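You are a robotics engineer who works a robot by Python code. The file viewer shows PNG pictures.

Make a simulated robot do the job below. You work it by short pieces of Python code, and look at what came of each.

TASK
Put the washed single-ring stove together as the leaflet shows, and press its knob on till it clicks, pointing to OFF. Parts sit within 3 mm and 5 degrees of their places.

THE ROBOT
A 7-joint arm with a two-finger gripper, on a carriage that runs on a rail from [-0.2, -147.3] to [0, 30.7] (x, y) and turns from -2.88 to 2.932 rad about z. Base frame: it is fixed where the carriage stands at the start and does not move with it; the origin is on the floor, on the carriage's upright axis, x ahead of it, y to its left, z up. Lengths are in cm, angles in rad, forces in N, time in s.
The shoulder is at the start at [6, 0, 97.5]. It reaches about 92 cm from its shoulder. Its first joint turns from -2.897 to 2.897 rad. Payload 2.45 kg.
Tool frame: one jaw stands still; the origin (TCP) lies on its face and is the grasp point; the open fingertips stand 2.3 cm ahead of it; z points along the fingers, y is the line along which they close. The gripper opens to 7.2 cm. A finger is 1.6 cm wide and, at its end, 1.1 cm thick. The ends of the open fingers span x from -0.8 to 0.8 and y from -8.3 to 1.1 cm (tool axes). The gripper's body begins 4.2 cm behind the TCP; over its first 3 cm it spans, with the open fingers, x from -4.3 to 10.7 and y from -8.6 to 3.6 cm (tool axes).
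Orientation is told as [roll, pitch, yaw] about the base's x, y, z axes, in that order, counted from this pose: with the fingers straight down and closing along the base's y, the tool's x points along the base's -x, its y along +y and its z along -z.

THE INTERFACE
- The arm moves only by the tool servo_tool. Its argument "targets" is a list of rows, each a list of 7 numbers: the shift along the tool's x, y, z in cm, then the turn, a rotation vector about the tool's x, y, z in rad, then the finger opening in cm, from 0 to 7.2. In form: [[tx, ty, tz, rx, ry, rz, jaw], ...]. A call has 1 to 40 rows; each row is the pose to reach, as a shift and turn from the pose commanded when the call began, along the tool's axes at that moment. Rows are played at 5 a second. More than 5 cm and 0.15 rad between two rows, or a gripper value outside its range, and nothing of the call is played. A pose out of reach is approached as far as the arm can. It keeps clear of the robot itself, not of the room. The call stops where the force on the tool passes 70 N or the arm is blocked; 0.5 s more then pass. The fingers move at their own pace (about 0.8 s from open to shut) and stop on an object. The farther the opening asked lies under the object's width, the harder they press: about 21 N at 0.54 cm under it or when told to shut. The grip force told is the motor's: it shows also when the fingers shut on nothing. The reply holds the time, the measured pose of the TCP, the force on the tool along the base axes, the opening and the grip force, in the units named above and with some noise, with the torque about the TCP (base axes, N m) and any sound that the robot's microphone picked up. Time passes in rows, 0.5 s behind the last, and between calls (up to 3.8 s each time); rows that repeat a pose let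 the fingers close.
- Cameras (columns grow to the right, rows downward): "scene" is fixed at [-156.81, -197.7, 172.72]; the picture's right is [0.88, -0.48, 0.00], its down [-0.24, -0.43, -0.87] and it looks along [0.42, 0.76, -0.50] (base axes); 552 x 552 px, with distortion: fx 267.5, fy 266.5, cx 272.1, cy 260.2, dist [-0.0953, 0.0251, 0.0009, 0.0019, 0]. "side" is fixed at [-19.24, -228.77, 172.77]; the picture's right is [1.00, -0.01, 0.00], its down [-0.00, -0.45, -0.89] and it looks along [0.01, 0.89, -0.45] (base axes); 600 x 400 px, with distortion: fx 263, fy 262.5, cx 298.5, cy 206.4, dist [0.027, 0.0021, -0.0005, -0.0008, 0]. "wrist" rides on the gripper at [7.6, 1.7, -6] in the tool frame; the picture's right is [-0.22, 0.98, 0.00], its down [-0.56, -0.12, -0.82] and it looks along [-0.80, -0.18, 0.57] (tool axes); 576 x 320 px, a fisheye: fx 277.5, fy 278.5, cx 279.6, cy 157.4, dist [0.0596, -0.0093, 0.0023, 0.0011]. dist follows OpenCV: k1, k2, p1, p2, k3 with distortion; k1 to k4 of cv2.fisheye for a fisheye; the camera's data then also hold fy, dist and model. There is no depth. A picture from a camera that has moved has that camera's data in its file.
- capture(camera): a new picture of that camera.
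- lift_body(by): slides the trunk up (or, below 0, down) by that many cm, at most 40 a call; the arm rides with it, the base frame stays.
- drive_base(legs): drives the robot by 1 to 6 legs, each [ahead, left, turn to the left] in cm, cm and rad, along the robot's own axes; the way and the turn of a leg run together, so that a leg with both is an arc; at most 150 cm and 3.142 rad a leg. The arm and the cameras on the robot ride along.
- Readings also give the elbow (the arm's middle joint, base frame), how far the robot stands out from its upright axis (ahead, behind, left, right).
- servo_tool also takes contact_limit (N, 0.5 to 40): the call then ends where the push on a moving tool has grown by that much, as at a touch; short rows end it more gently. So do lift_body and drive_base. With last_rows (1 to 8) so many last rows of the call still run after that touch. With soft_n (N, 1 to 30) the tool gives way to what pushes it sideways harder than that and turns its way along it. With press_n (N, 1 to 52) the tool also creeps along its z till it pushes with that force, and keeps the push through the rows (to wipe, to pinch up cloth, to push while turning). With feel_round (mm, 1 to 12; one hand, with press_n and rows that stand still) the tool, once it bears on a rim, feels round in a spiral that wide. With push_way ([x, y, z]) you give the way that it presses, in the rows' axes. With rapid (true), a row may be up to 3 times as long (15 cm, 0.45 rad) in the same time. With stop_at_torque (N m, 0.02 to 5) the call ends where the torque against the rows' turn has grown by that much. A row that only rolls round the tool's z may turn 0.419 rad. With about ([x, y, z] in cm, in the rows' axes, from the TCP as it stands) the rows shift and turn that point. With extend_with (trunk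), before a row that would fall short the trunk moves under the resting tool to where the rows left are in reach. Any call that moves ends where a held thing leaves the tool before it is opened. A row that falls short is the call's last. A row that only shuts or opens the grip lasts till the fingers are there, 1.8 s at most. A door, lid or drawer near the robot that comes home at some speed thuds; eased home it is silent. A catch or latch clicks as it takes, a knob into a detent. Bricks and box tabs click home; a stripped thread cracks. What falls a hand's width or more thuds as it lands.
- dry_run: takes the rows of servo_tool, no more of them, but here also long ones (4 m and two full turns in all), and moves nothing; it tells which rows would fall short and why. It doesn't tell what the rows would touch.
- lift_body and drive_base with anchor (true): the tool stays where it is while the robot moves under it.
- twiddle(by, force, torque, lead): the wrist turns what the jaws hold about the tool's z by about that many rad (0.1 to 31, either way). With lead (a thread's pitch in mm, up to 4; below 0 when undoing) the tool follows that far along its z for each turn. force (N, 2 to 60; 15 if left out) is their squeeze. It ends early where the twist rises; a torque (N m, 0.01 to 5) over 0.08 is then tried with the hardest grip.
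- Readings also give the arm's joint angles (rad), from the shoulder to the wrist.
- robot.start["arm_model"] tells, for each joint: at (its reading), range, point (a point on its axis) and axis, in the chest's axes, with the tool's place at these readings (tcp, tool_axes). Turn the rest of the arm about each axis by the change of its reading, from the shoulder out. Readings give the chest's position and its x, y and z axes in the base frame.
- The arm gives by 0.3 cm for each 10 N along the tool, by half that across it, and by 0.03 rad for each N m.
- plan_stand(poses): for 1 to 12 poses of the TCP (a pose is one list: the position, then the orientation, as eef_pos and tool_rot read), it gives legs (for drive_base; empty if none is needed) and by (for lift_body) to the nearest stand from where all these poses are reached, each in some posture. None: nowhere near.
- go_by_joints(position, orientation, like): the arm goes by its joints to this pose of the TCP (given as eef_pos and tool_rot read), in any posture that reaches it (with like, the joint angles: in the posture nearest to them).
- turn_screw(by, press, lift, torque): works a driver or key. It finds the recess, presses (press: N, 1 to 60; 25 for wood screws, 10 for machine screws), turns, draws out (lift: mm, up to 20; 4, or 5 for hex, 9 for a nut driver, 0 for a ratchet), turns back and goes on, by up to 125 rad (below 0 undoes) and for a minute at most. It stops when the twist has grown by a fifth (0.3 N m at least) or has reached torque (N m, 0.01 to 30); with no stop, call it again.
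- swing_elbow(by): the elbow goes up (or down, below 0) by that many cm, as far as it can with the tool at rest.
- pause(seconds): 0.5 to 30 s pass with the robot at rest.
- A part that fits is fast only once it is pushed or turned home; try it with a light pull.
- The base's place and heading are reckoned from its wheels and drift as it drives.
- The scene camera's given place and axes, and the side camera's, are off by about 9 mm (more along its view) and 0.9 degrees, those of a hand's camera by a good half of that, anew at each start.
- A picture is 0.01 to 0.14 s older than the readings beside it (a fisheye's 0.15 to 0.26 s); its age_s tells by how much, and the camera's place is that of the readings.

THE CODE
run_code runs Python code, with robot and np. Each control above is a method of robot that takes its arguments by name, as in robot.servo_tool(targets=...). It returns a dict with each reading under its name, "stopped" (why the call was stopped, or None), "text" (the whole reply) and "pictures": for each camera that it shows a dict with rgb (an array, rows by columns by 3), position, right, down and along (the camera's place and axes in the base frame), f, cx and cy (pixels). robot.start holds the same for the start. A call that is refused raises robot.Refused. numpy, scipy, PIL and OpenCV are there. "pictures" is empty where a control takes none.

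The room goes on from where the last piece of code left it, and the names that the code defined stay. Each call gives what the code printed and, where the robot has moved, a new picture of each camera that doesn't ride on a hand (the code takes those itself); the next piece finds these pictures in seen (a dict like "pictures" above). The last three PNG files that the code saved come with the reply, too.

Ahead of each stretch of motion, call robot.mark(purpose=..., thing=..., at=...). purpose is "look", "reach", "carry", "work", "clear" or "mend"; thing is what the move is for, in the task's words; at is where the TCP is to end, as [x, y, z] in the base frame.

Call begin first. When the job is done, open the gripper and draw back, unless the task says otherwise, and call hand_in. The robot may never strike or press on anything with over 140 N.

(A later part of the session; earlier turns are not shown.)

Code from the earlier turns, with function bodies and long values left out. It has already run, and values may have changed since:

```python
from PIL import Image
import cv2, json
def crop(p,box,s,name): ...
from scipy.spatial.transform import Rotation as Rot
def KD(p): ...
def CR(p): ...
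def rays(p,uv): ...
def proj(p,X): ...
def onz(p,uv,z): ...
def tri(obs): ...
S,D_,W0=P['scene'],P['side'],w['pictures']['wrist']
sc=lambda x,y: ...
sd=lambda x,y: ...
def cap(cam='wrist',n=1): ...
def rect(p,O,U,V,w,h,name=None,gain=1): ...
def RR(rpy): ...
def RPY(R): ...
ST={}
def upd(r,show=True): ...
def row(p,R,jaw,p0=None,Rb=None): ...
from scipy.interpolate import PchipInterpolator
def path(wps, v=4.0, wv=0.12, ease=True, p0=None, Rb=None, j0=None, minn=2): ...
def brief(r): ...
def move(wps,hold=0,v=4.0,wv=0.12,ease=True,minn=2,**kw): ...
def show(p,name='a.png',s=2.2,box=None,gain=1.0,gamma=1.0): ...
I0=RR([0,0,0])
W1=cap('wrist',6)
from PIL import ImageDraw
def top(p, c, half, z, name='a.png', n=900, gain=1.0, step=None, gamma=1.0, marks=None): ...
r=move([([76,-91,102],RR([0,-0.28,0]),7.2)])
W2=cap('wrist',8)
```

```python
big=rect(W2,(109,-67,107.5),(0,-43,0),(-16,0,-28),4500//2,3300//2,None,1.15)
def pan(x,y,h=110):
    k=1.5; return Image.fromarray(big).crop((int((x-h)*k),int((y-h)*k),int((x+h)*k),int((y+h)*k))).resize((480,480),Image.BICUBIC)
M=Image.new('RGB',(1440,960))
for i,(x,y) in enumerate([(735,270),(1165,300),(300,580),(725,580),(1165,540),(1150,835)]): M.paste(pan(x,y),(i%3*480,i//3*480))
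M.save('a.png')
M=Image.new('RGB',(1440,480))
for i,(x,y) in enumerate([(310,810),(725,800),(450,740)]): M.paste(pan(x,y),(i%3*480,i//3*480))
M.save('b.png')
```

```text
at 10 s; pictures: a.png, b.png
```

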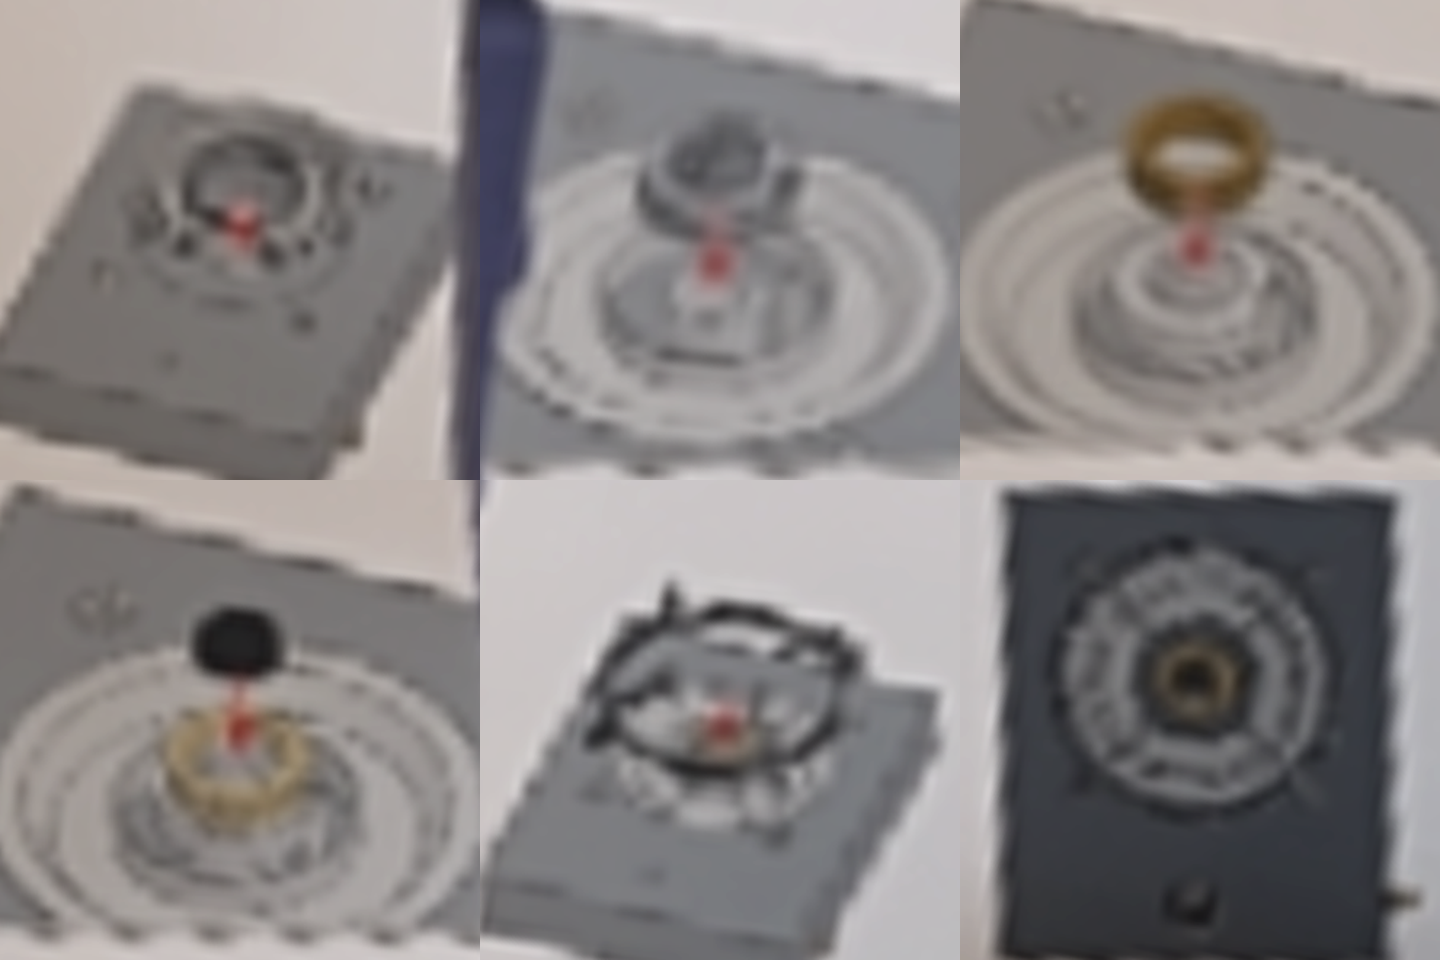

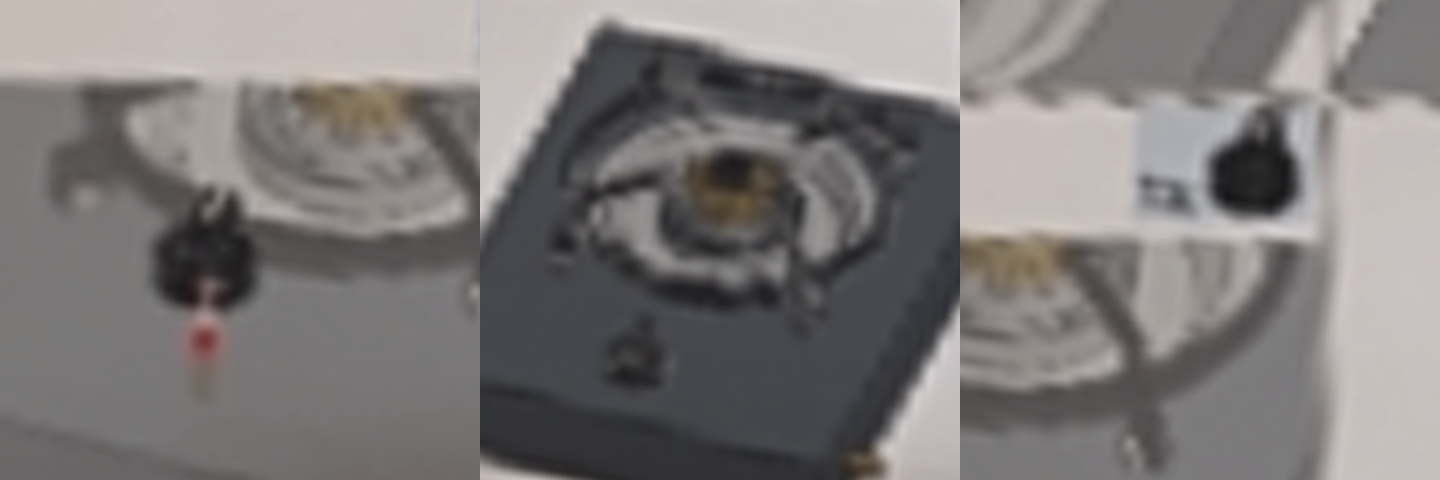

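```python
print(CR(W1),W1['position'])
# nominal camera in tool frame
Rt=RR([0.001,0,0]); print(Rt.T@CR(W0), Rt.T@(W0['position']-np.array([4.82,-38.69,118.09])))
ps=[robot.capture(camera='wrist')['pictures']['wrist'] for _ in range(4)]
for q in ps: print(q['position'],q['along'],q['right'])
print(ST['R'].T@CR(W2), ST['R'].T@(W2['position']-ST['p']))
Rn=np.array([[-0.2176,0.976,0],[-0.56,-0.1249,-0.819],[-0.7994,-0.1782,0.5738]]).T
u,_,vt=np.linalg.svd(Rn); Rn=u@vt; tn=np.array([7.6,1.7,-6.])
def toolcam(t,R):
    q={k:W1[k] for k in ('f','fy','cx','cy','dist','model')}; q.update(position=t,right=R[:,0],down=R[:,1],along=R[:,2]); return q
TC=toolcam(tn,Rn)
pts=[[x,y,2.3] for y in (0,1.1,-7.2,-8.3) for x in (.8,-.8)]
uv=proj(TC,pts); print(np.c_[pts,uv])
def zoom(p,box,s,name,pts=None,gain=1.3,gamma=1.0,grid=10,pts2=None):
    a=(255*np.clip(p['rgb']*float(gain)/255,0,1)**gamma).astype(np.uint8)
    im=Image.fromarray(a).crop(box); im=im.resize((im.width*s,im.height*s),Image.BICUBIC); d=ImageDraw.Draw(im)
    for x in range(-(-box[0]//grid)*grid,box[2],grid):
        u=(x-box[0]+.5)*s; d.line([(u,0),(u,8)],fill='yellow'); d.text((u-8,10),str(x),fill='yellow')
    for y in range(-(-box[1]//grid)*grid,box[3],grid):
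        v=(y-box[1]+.5)*s; d.line([(0,v),(8,v)],fill='yellow'); d.text((10,v-5),str(y),fill='yellow')
    for PP,col in ((pts,'red'),(pts2,'lime')):
        if PP is not None:
            for q in PP:
                u,v=(q[0]-box[0]+.5)*s,(q[1]-box[1]+.5)*s; d.ellipse([u-1.5,v-1.5,u+1.5,v+1.5],fill=col)
    if name: im.save(name)
    return im
zoom(W2,(250,70,350,260),6,'a.png',uv,1.6); zoom(W1,(50,105,160,270),6,'b.png',uv,2.0)
```

```text
[[ 0.218  0.559  0.8  ]
 [ 0.976 -0.126 -0.178]
 [ 0.002  0.819 -0.574]] [  47.73 -101.32  106.05]
[[-0.218 -0.56  -0.799]
 [ 0.976 -0.123 -0.18 ]
 [ 0.003 -0.819  0.573]] [ 7.53   1.536 -5.878]
[ 67.22 -89.58 105.47] [ 0.926 -0.175 -0.334] [0.207 0.977 0.061]
[ 67.22 -89.58 105.47] [ 0.926 -0.175 -0.334] [0.207 0.977 0.061]
[ 67.22 -89.58 105.47] [ 0.926 -0.175 -0.334] [0.207 0.977 0.061]
[ 67.22 -89.58 105.47] [ 0.926 -0.175 -0.334] [0.207 0.977 0.061]
[[-0.216 -0.559 -0.8  ]
 [ 0.976 -0.123 -0.178]
 [ 0.002 -0.82   0.573]] [ 7.739  1.521 -5.616]
[[  0.8     0.      2.3   274.939  85.113]
 [ -0.8     0.      2.3   283.54  113.233]
 [  0.8     1.1     2.3   303.118  80.441]
 [ -0.8     1.1     2.3   309.02  109.414]
 [  0.8    -7.2     2.3   125.511 117.1  ]
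 [ -0.8    -7.2     2.3   143.801 137.885]
 [  0.8    -8.3     2.3   109.035 121.415]
 [ -0.8    -8.3     2.3   127.638 141.159]]
at 10 s; pictures: a.png, b.png
```

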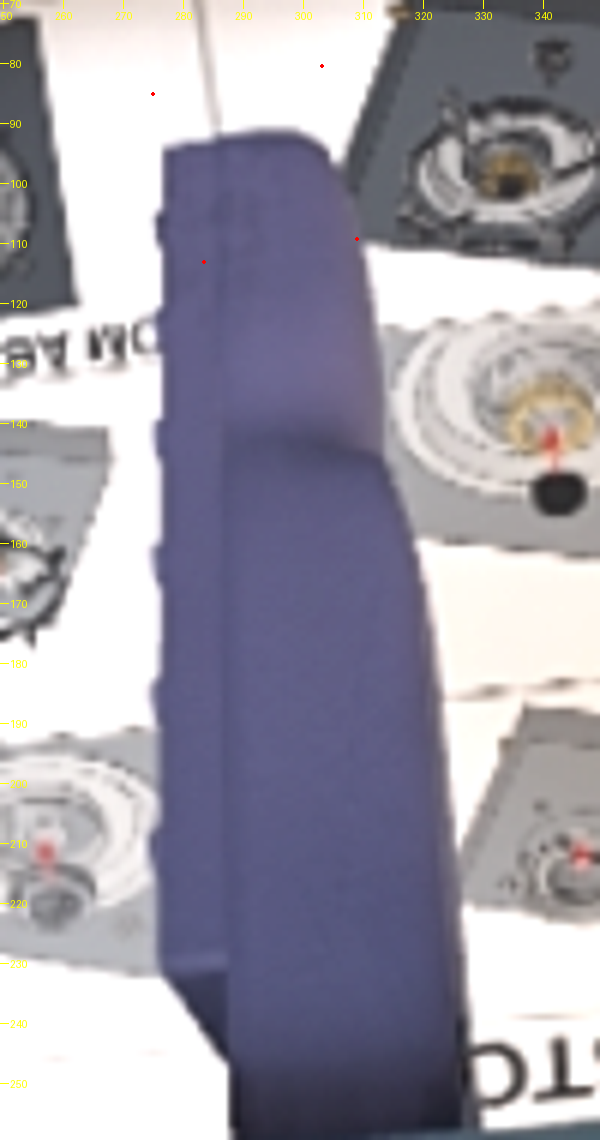

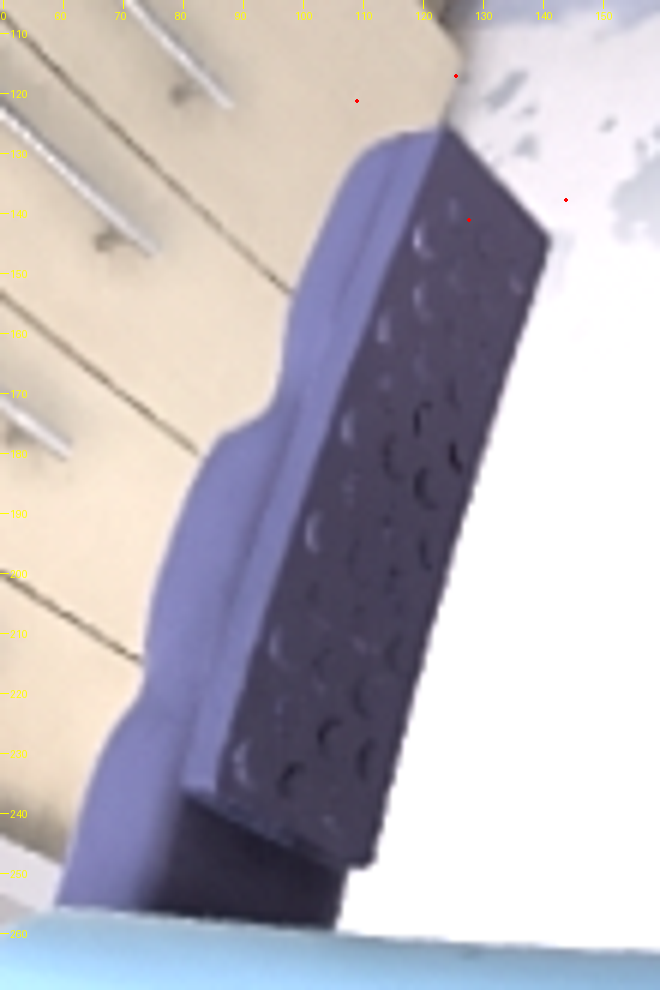

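```python
robot.mark(purpose='reach',thing='drip tray',at=[59,-72,100])
r=move([([59,-72,100],RR([0,0,0]),7.2)])
W3=cap('wrist',8); show(W3,gain=1.2); print(W3['position'])
top(W3,(68,-75),32,80.5,'b.png',gain=1.3)
```

```text
t 12.0 pos [58.85, -72.15, 99.97] rot [-0.001, -0.003, -0.004] F [-0.5, 0.6, 0.3] M [-0.03, -0.02, -0.01] w 7.22 g 0.0 stop None
    joint angles: [0.443, 0.567, 0.595, 1.593, -0.703, 1.279, -0.11]
    joints allow a turn about the tool's z of: [5.236, -3.142]
[ 51.27 -70.36 105.91]
at 12 s; pictures: scene, side, a.png, b.png
```

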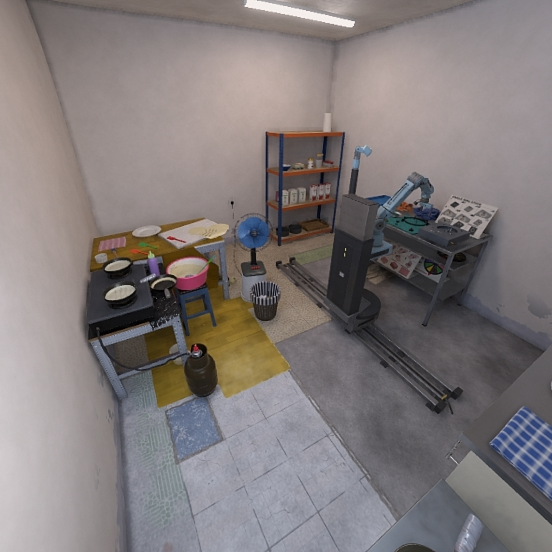

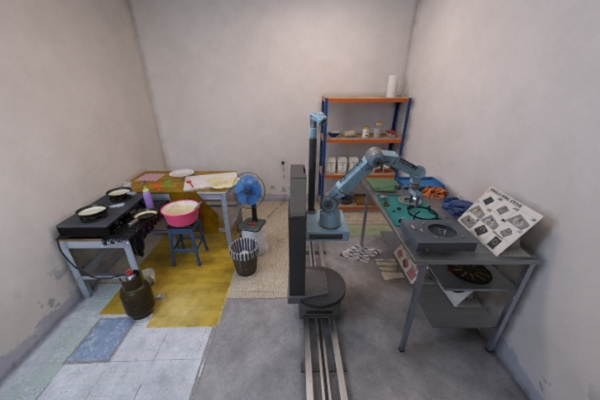

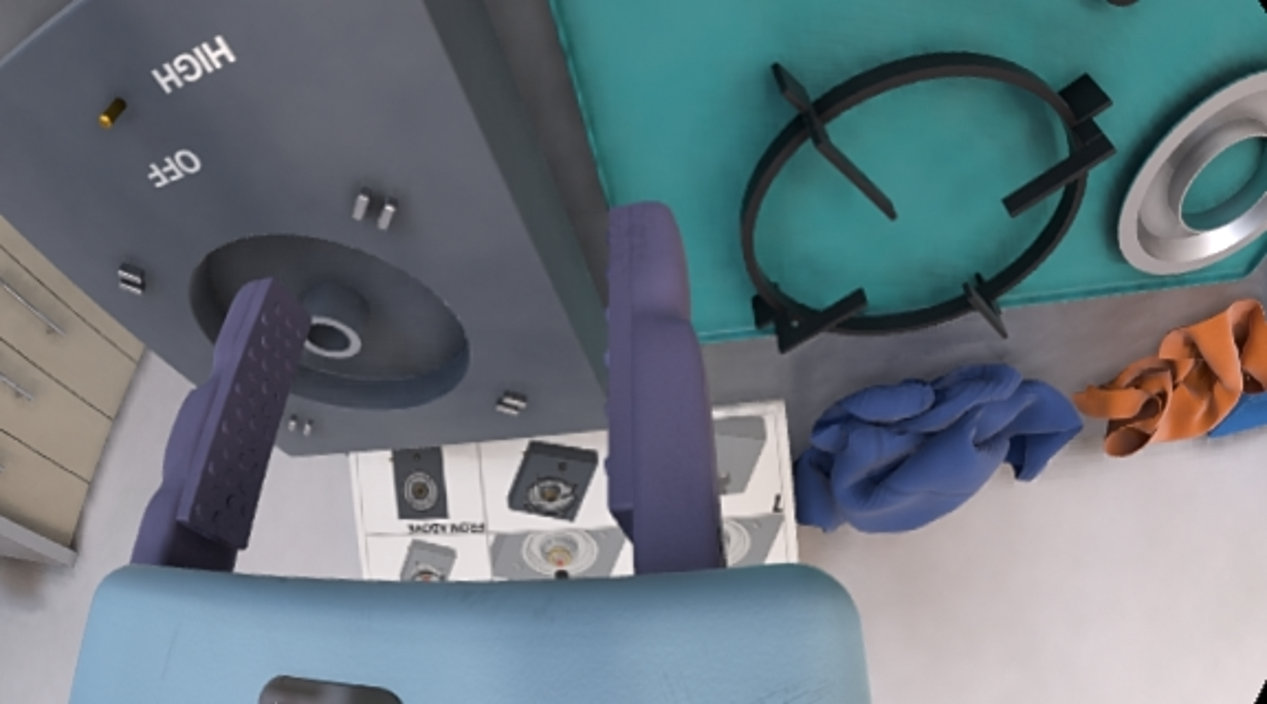

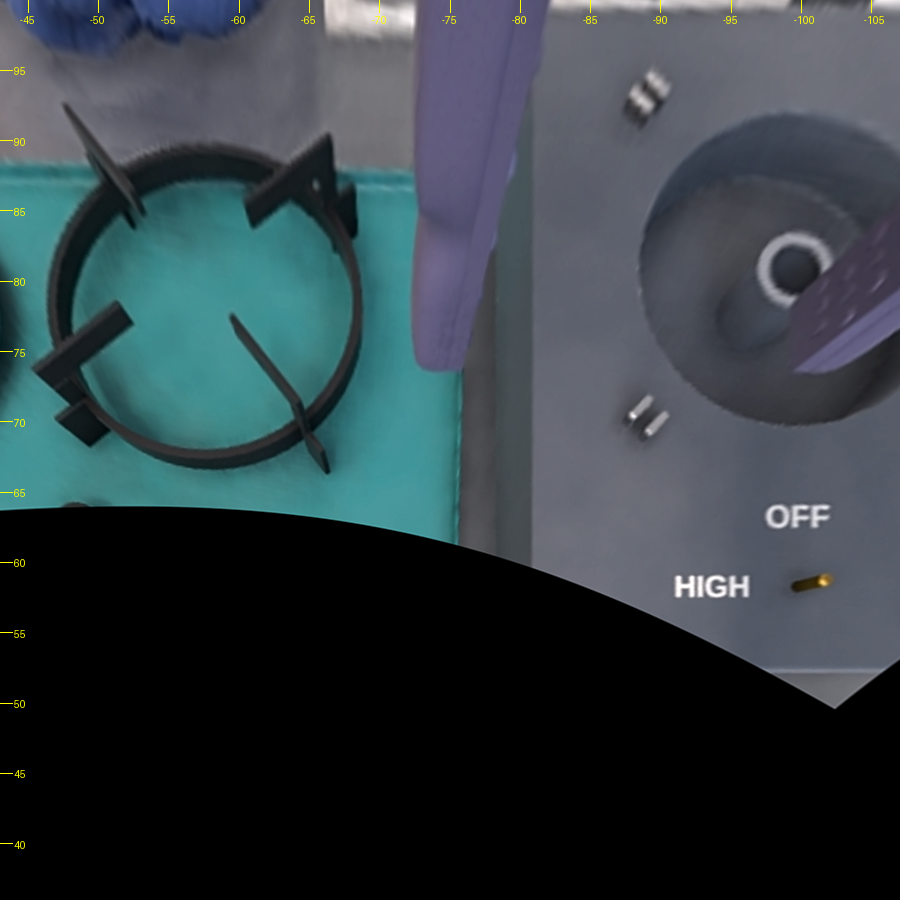

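```python
def sheet(items,name,s=12,h=16,cols=4,gain=1.4):
    n=len(items); M=Image.new('RGB',(cols*2*h*s,-(-n//cols)*2*h*s))
    for i,it in enumerate(items):
        p,(u,v)=it[:2]; u=int(round(u)); v=int(round(v))
        M.paste(zoom(p,(u-h,v-h,u+h,v+h),s,None,it[2] if len(it)>2 else None,gain,grid=5),(i%cols*2*h*s,i//cols*2*h*s))
    M.save(name)
f=lambda x,y:(x/2.2,y/2.2)
sheet([(W1,f(1107,176)),(W1,f(757,213)),(W1,f(1011,373)),(W1,f(764,407)),(W3,f(374,209)),(W3,f(131,279)),(W3,f(511,403)),(W3,f(300,425)),(W1,f(985,30)),(W3,f(112,112)),(W2,f(392,48)),(W1,f(865,335))],'a.png',s=11)
print(tri([(W1,f(961,86)),(W3,f(175,168))]),tri([(W1,f(990,9)),(W3,f(105,121))]),tri([(W1,f(912,300)),(W3,f(328,337))]))
```

```text
(array([ 60.16, -91.38,  87.63]), [array([-0. , -1.3]), array([0.2, 1.1])]) (array([ 56.47, -91.42,  88.84]), [array([ 0. , -1.7]), array([0.4, 1.3])]) (array([ 72.8 , -91.44,  87.51]), [array([-0.1, -0.6]), array([0.1, 0.6])])
at 12 s; pictures: a.png
```

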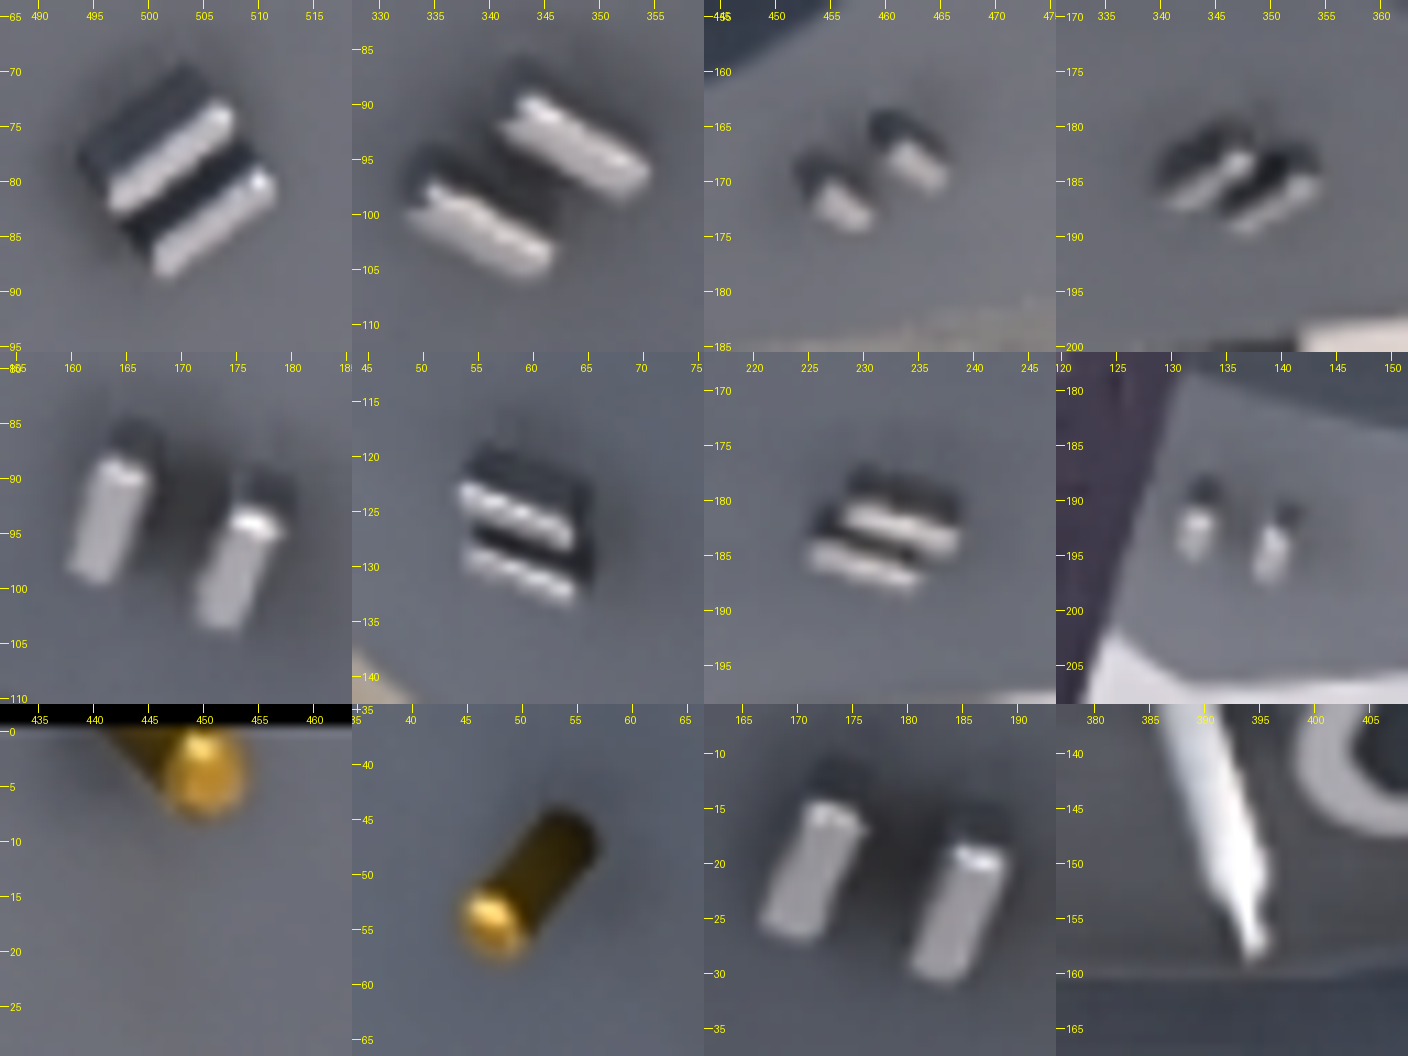

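```python
from scipy.optimize import least_squares
HE=np.zeros(6)
def cor(p,he=None):
    he=HE if he is None else he
    q=dict(p); C=CR(p); u,_,vt=np.linalg.svd(C); C=u@vt; Rt=C@Rn.T
    q['position']=p['position']+Rt@he[:3]; C2=C@Rot.from_rotvec(he[3:]).as_matrix()
    q.update(right=C2[:,0],down=C2[:,1],along=C2[:,2],Rt=Rt,tcp=p['position']-Rt@tn); return q
def match(pa,pb,X,U,V,half,n=48,sr=14):
    # patch round X on plane (U,V unit) in a, searched in b
    X,U,V=map(lambda a:np.array(a,float),(X,U,V)); k=2*half/n
    A=cv2.cvtColor(rect(pa,X-half*U-half*V,2*half*U,2*half*V,n,n),cv2.COLOR_RGB2GRAY).astype(np.float32)
    h2=half+sr*k; B=cv2.cvtColor(rect(pb,X-h2*U-h2*V,2*h2*U,2*h2*V,n+2*sr,n+2*sr),cv2.COLOR_RGB2GRAY).astype(np.float32)
    c=cv2.matchTemplate(cv2.GaussianBlur(B,(0,0),1),cv2.GaussianBlur(A,(0,0),1),cv2.TM_CCOEFF_NORMED); j,i=np.unravel_index(c.argmax(),c.shape)
    if min(i,j)==0 or max(i,j)==2*sr: return None
    di=.5*(c[j,i-1]-c[j,i+1])/(c[j,i-1]-2*c[j,i]+c[j,i+1]); dj=.5*(c[j-1,i]-c[j+1,i])/(c[j-1,i]-2*c[j,i]+c[j+1,i])
    return proj(pa,X)[0],proj(pb,X+(i+di-sr)*k*U+(j+dj-sr)*k*V)[0],c.max()
VW={1:W1,2:W2,3:W3}
OBS={'NL1':{1:(502.0,77.9),3:(163.3,94.0)},'NL2':{1:(505.9,83.7),3:(175.0,98.2)},'NR1':{1:(347.9,94.1),3:(58.5,125.3)},'NR2':{1:(339.3,101.3),3:(58.8,130.7)},
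'FL1':{1:(462.9,168.7),3:(233.5,182.4)},'FL2':{1:(456.2,172.3),3:(230.2,185.9)},'FR1':{1:(344.4,185.0),3:(132.2,193.2),2:(171.3,20.6)},'FR2':{1:(350.2,187.0),3:(139.1,195.0),2:(184.6,24.5)},
'spin':{1:(450.0,3.7),3:(47.4,54.6)}}
ex,ey,ez=np.eye(3)
m=match(W1,W3,(60.0,-91.4,87.6),ex,ey,1.8); print(m); OBS['OFF']={1:m[0],3:m[1]}
LU=np.array([0,-1.,0]); LV=np.array([-16,0,-28.])/np.hypot(16,28)
LP=lambda x,y:np.array([109,-67,107.5])+x/1500*np.array([0,-43,0])+y/1100*np.array([-16,0,-28])
for nm,(x,y),vs in [('l1',(180,90),[1]),('l2',(480,160),[1]),('l3',(300,290),[1]),('l4',(490,430),[1]),('l5',(300,550),[1]),('l6',(722,560),[1,3]),('l7',(470,710),[1]),('l8',(295,820),[1]),('l9',(725,780),[1,3]),('l10',(1148,800),[1,3]),('l11',(1130,700),[1,3]),('l12',(130,700),[1,3]),('l13',(130,420),[1])]:
    o={}
    for v in vs:
        m=match(W2,VW[v],LP(x,y),LU,LV,1.6 if nm!='l3' else 3.2,sr=24)
        if m and m[2]>0.8: o[2]=m[0]; o[v]=m[1]
        print(nm,v,m and round(float(m[2]),2),end='; ')
    if o: OBS[nm]=o
FING=[((.8,0,0),(276.6,94.0)),((.8,0,1),(276.3,231.5)),((.8,1,0),(123.8,125.2)),((-.8,1,0),(141.3,144.7)),((.8,1,1),(85.3,237.5)),((-.8,1,1),(111.8,248.3))]
LUG=['NL1','NL2','NR1','NR2','FL1','FL2','FR1','FR2']
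def BA(wf=1.0,verbose=True):
    names=list(OBS); X0=np.array([tri([(VW[v],uv) for v,uv in OBS[n].items()])[0] for n in names])
    def res(x):
        he=x[:6]; zb,dz,dy,hw=x[6:10]; X=x[10:].reshape(-1,3); C={v:cor(p,he) for v,p in VW.items()}; out=[]
        for n,P_ in zip(names,X):
            for v,uv in OBS[n].items(): out+=list((proj(C[v],P_)[0]-uv)/0.35)
        z=np.array([X[names.index(n),2] for n in LUG]); out+=list((z-z.mean())/0.02)
        T=toolcam(tn+he[:3],Rn@Rot.from_rotvec(he[3:]).as_matrix())
        for (a,b,c),uv in FING: out+=list(wf*(proj(T,[a/.8*hw,dy if b==0 else -7.22-dy,zb if c else 2.3+dz])[0]-uv)/0.6)
        out+=[dz/0.06,dy/0.04,(hw-.8)/0.03]+list(he[:3]/0.4)+list(he[3:]/0.008)
        return np.array(out)
    s=least_squares(res,np.r_[np.zeros(6),-2.3,0,0,.8,X0.ravel()]); sd=np.sqrt(np.diag(np.linalg.pinv(s.jac.T@s.jac)))
    print('\nhe',s.x[:3],s.x[3:6]*1000,s.x[6:10],'sd',sd[:3],sd[3:6]*1000,'rms',np.sqrt(np.mean(s.fun**2)),'max',abs(s.fun).max())
    X=dict(zip(names,s.x[10:].reshape(-1,3)))
    if verbose:
        for n in names:
            if n[0]!='l': print(n,X[n])
    return s.x[:6],X
BA(0.01,False); HE,XX=BA(1)
```

```text
(array([436.689,  35.89 ]), array([75.694, 74.272]), np.float32(0.99305946))
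l1 1 0.97; l2 1 0.98; l3 1 0.99; l4 1 0.97; l5 1 0.98; l6 1 0.97; l6 3 0.81; l7 1 0.97; l8 1 0.98; l9 1 0.93; l9 3 0.93; l10 1 0.94; l10 3 0.91; l11 1 0.95; l11 3 0.94; l12 1 0.98; l12 3 0.55; l13 1 0.99; 
he [0.442 0.084 0.632] [ 3.138 -3.63  -5.619] [-2.707  0.     0.     0.8  ] sd [0.169 0.377 0.15 ] [2.015 0.905 0.547] rms 1.108031913788844 max 3.0865487061155408

he [ 0.058 -0.023  0.479] [ 0.177 -2.977 -4.788] [-2.986  0.025  0.02   0.763] sd [0.059 0.044 0.085] [1.524 0.875 0.502] rms 1.21842915291873 max 3.5401728462737956
NL1 [ 64.257 -84.005  87.815]
NL2 [ 65.035 -83.202  87.814]
NR1 [ 64.286 -99.155  87.86 ]
NR2 [ 65.017 -99.952  87.862]
FL1 [ 80.219 -83.209  87.826]
FL2 [ 80.998 -83.983  87.825]
FR1 [  80.184 -100.07    87.864]
FR2 [ 80.975 -99.284  87.857]
spin [ 56.355 -91.593  88.41 ]
OFF [ 59.679 -91.659  87.296]
at 12 s; pictures: none, as the robot has not moved
```

```python
C0,C1,C2,C3=map(cor,(W0,W1,W2,W3))
def circ(c,r,z=None,n=48,a0=0,a1=2*np.pi):
    t=np.linspace(a0,a1,n,endpoint=False); return np.c_[c[0]+r*np.cos(t),c[1]+r*np.sin(t),np.full(n,c[2] if z is None else z)]
SC=np.array([72.62,-91.61,87.3])
top(C1,SC,10,87.3,'a.png',gain=1.4,marks=np.vstack([circ(SC,8),circ(SC,1.9),circ(SC,1.3)]),step=1)
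top(C3,(73,-45),22,82,'b.png',gain=1.3)
top(C0,(66,-48),28,82,'c.png',gain=1.3)
```

```text
at 12 s; pictures: a.png, b.png, c.png
```

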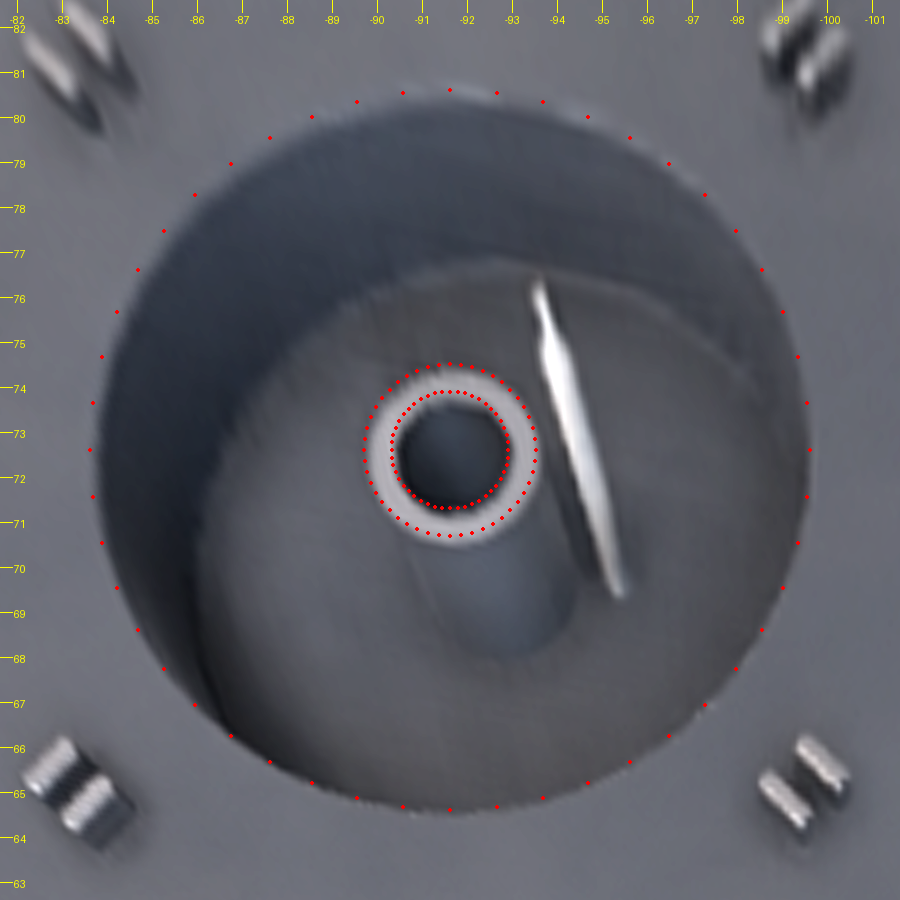

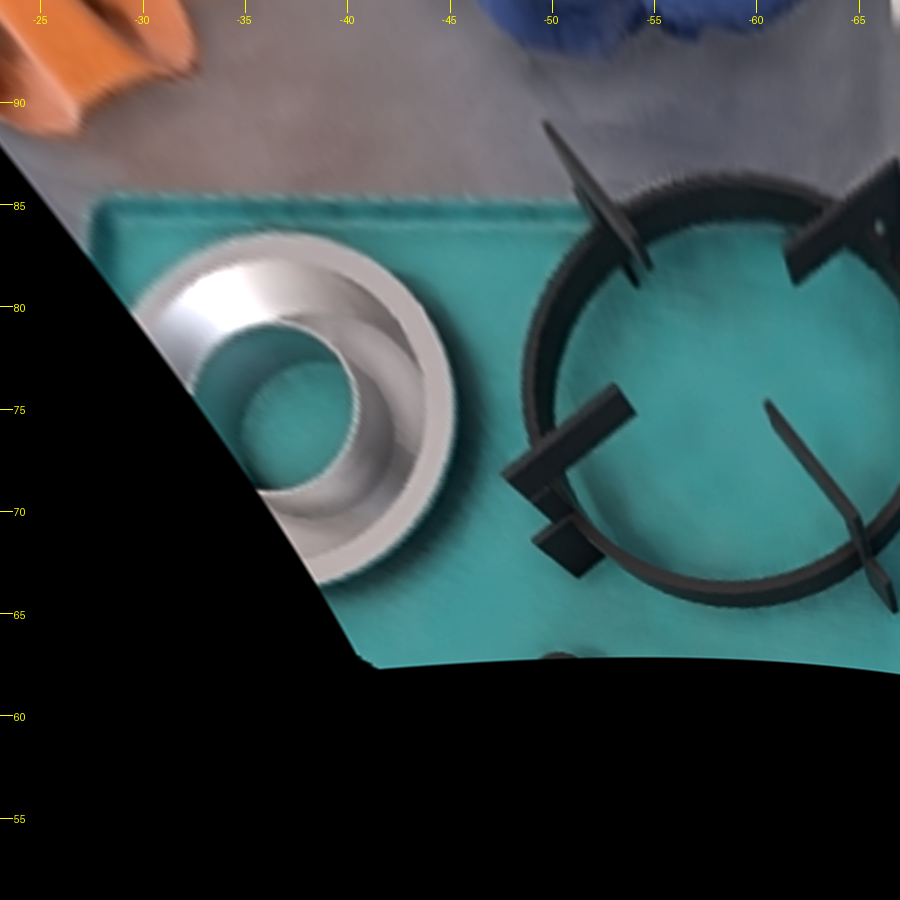

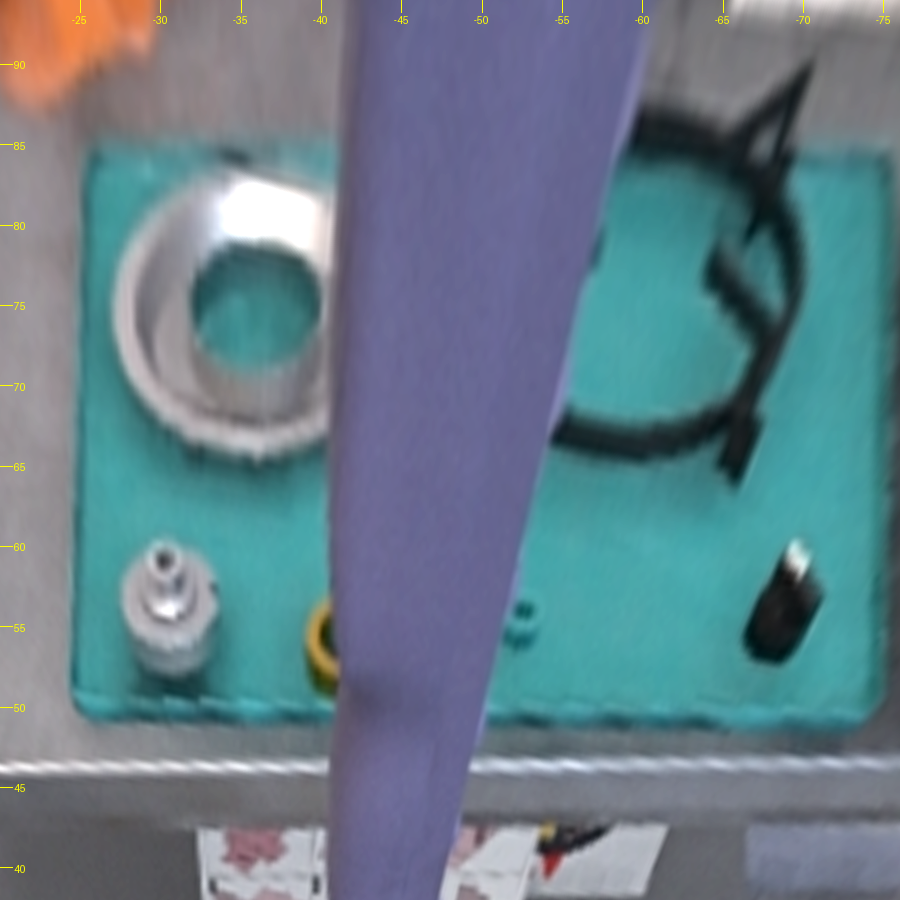

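```python
robot.mark(purpose='reach',thing='drip tray',at=[71.1,-37.2,83.2])
def drive(dy,**kw):
    c0=np.array(ST['r']['chest position']); r=upd(robot.drive_base(legs=[[0,dy,0]],**kw),False); brief(r); print(r['robot x, y, heading'],r['chest position'])
    q=cor(cap()); ST['cp']=q['tcp'].copy(); ST['cR']=q['Rt'].copy(); print(q['tcp'],RPY(q['Rt'])); return r
print(C1['tcp'],RPY(C1['Rt']),C2['tcp'],RPY(C2['Rt']),C3['tcp'],RPY(C3['Rt']))
drive(22)
W4=cap('wrist',8); C4=cor(W4); show(W4,gain=1.2)
top(C4,(75,-36.3),11,82.1,'b.png',gain=1.2,step=1,marks=np.vstack([circ([75,-36.3,0],8.8),circ([75,-36.3,0],4.1)]))
```

```text
[  55.332 -103.015  100.051] [ 0.001 -0.001 -0.001] [ 76.176 -91.25  101.775] [ 0.002 -0.277  0.002] [ 58.884 -72.088  99.936] [-0.    -0.003 -0.004]
t 13.8 pos [58.9, -50.3, 100.1] rot [-0.001, -0.003, -0.009] F [-0.2, 0.4, -0.5] M [-0.01, 0.03, 0.03] w 7.22 g 0.0 stop None
    joint angles: [0.442, 0.569, 0.595, 1.59, -0.703, 1.281, -0.11]
[-0.02, -47.23, -0.007] [-0.08, -47.55, 97.4]
[ 58.937 -50.331  99.937] [-0.001 -0.003 -0.008]
at 14 s; pictures: scene, side, a.png, b.png
```

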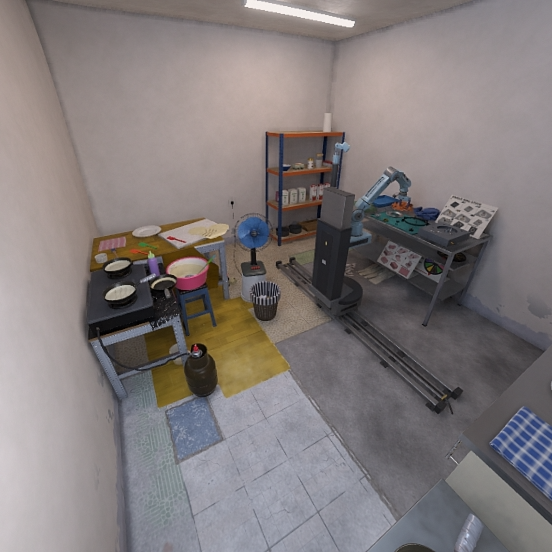

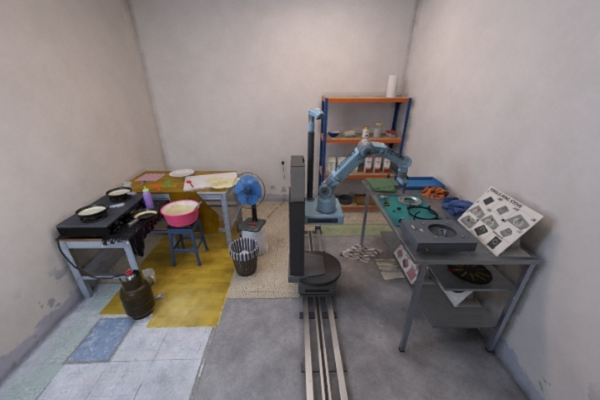

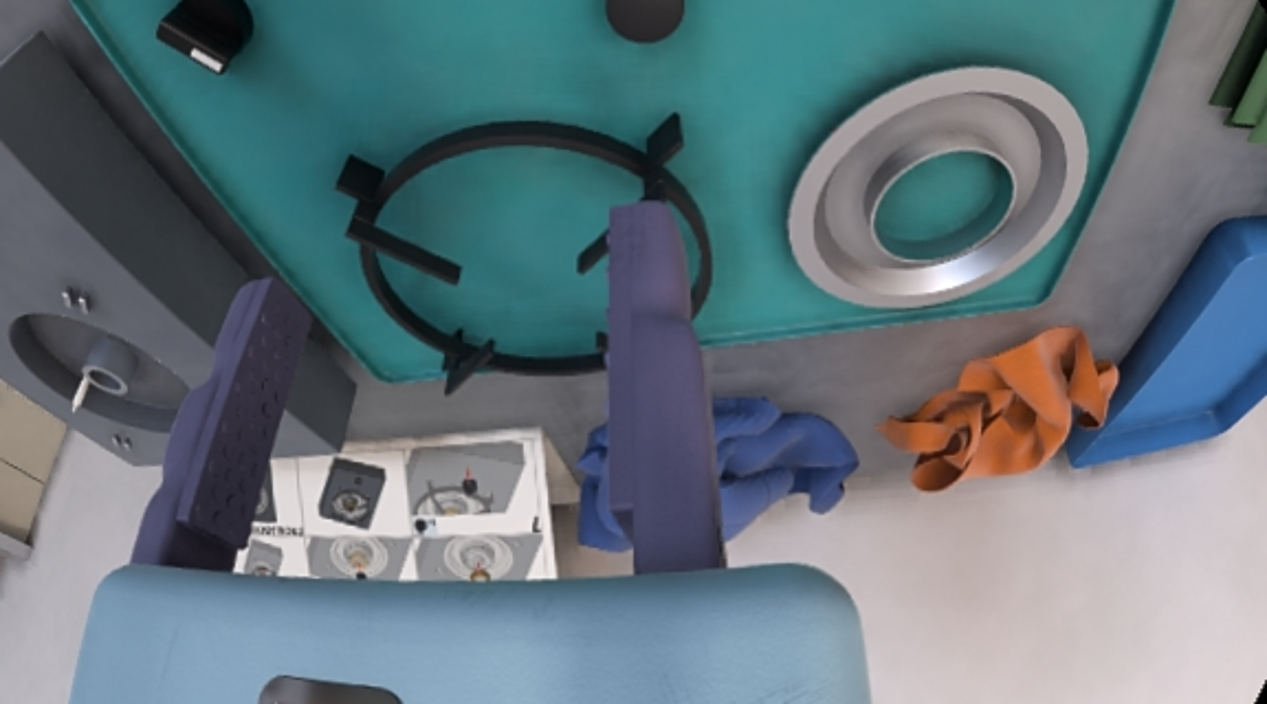

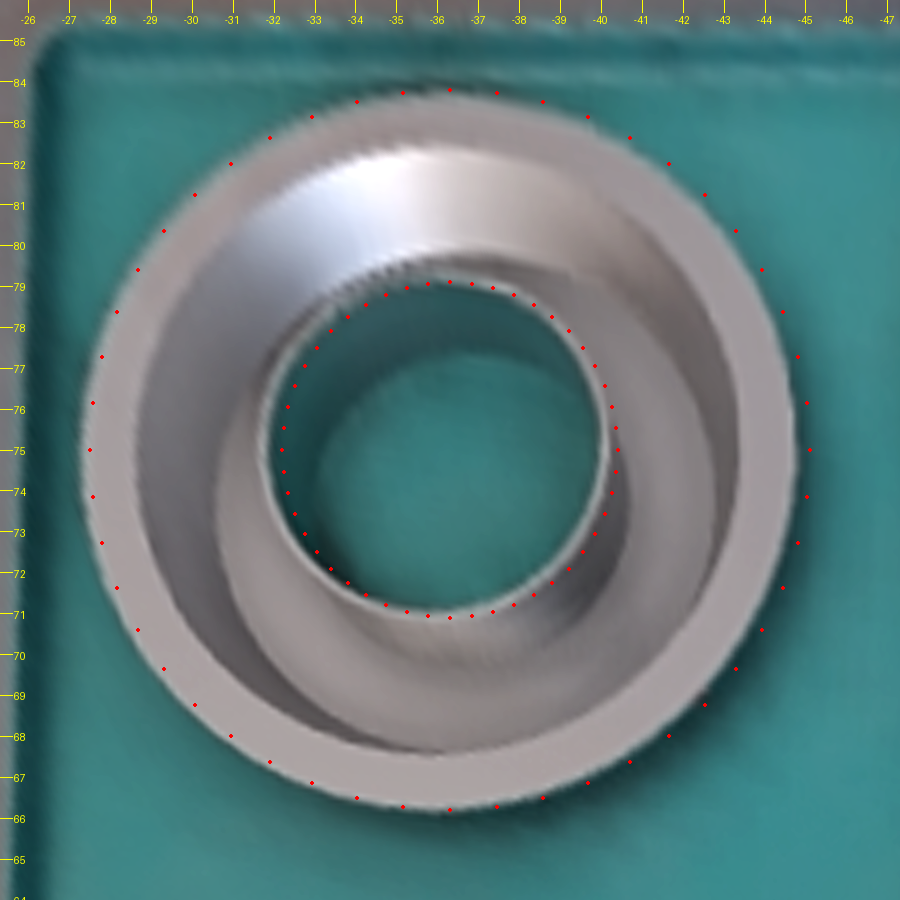

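```python
Rtr=RR([0,0,-1.35]); TR=np.array([75,-36.0,82.15]); ty=Rtr[:,1]
g=TR-3.6*ty; g[2]=89.5
r=move([(g,Rtr,1.4)])
W5=cap('wrist',8); C5=cor(W5); show(W5,gain=1.2); print(C5['tcp'],RPY(C5['Rt']),g)
top(C5,(75,-36),11,82.1,'b.png',gain=1.2,step=1,marks=np.vstack([circ([75,-36,0],8.75),circ([75,-36,0],4.1)]))
```

```text
t 17.1 pos [71.57, -36.67, 89.64] rot [-0.001, 0.005, -1.346] F [-0.4, -0.1, 1.1] M [0.01, 0.03, 0.0] w 1.46 g 0.1 stop None
    joint angles: [-0.059, 0.97, 0.243, 1.04, -0.6, 1.363, 1.243]
    joints allow a turn about the tool's z of: [3.142, -4.363]
[ 71.706 -36.722  89.57 ] [-0.     0.003 -1.348] [ 71.487 -36.788  89.5  ]
at 17 s; pictures: scene, side, a.png, b.png
```

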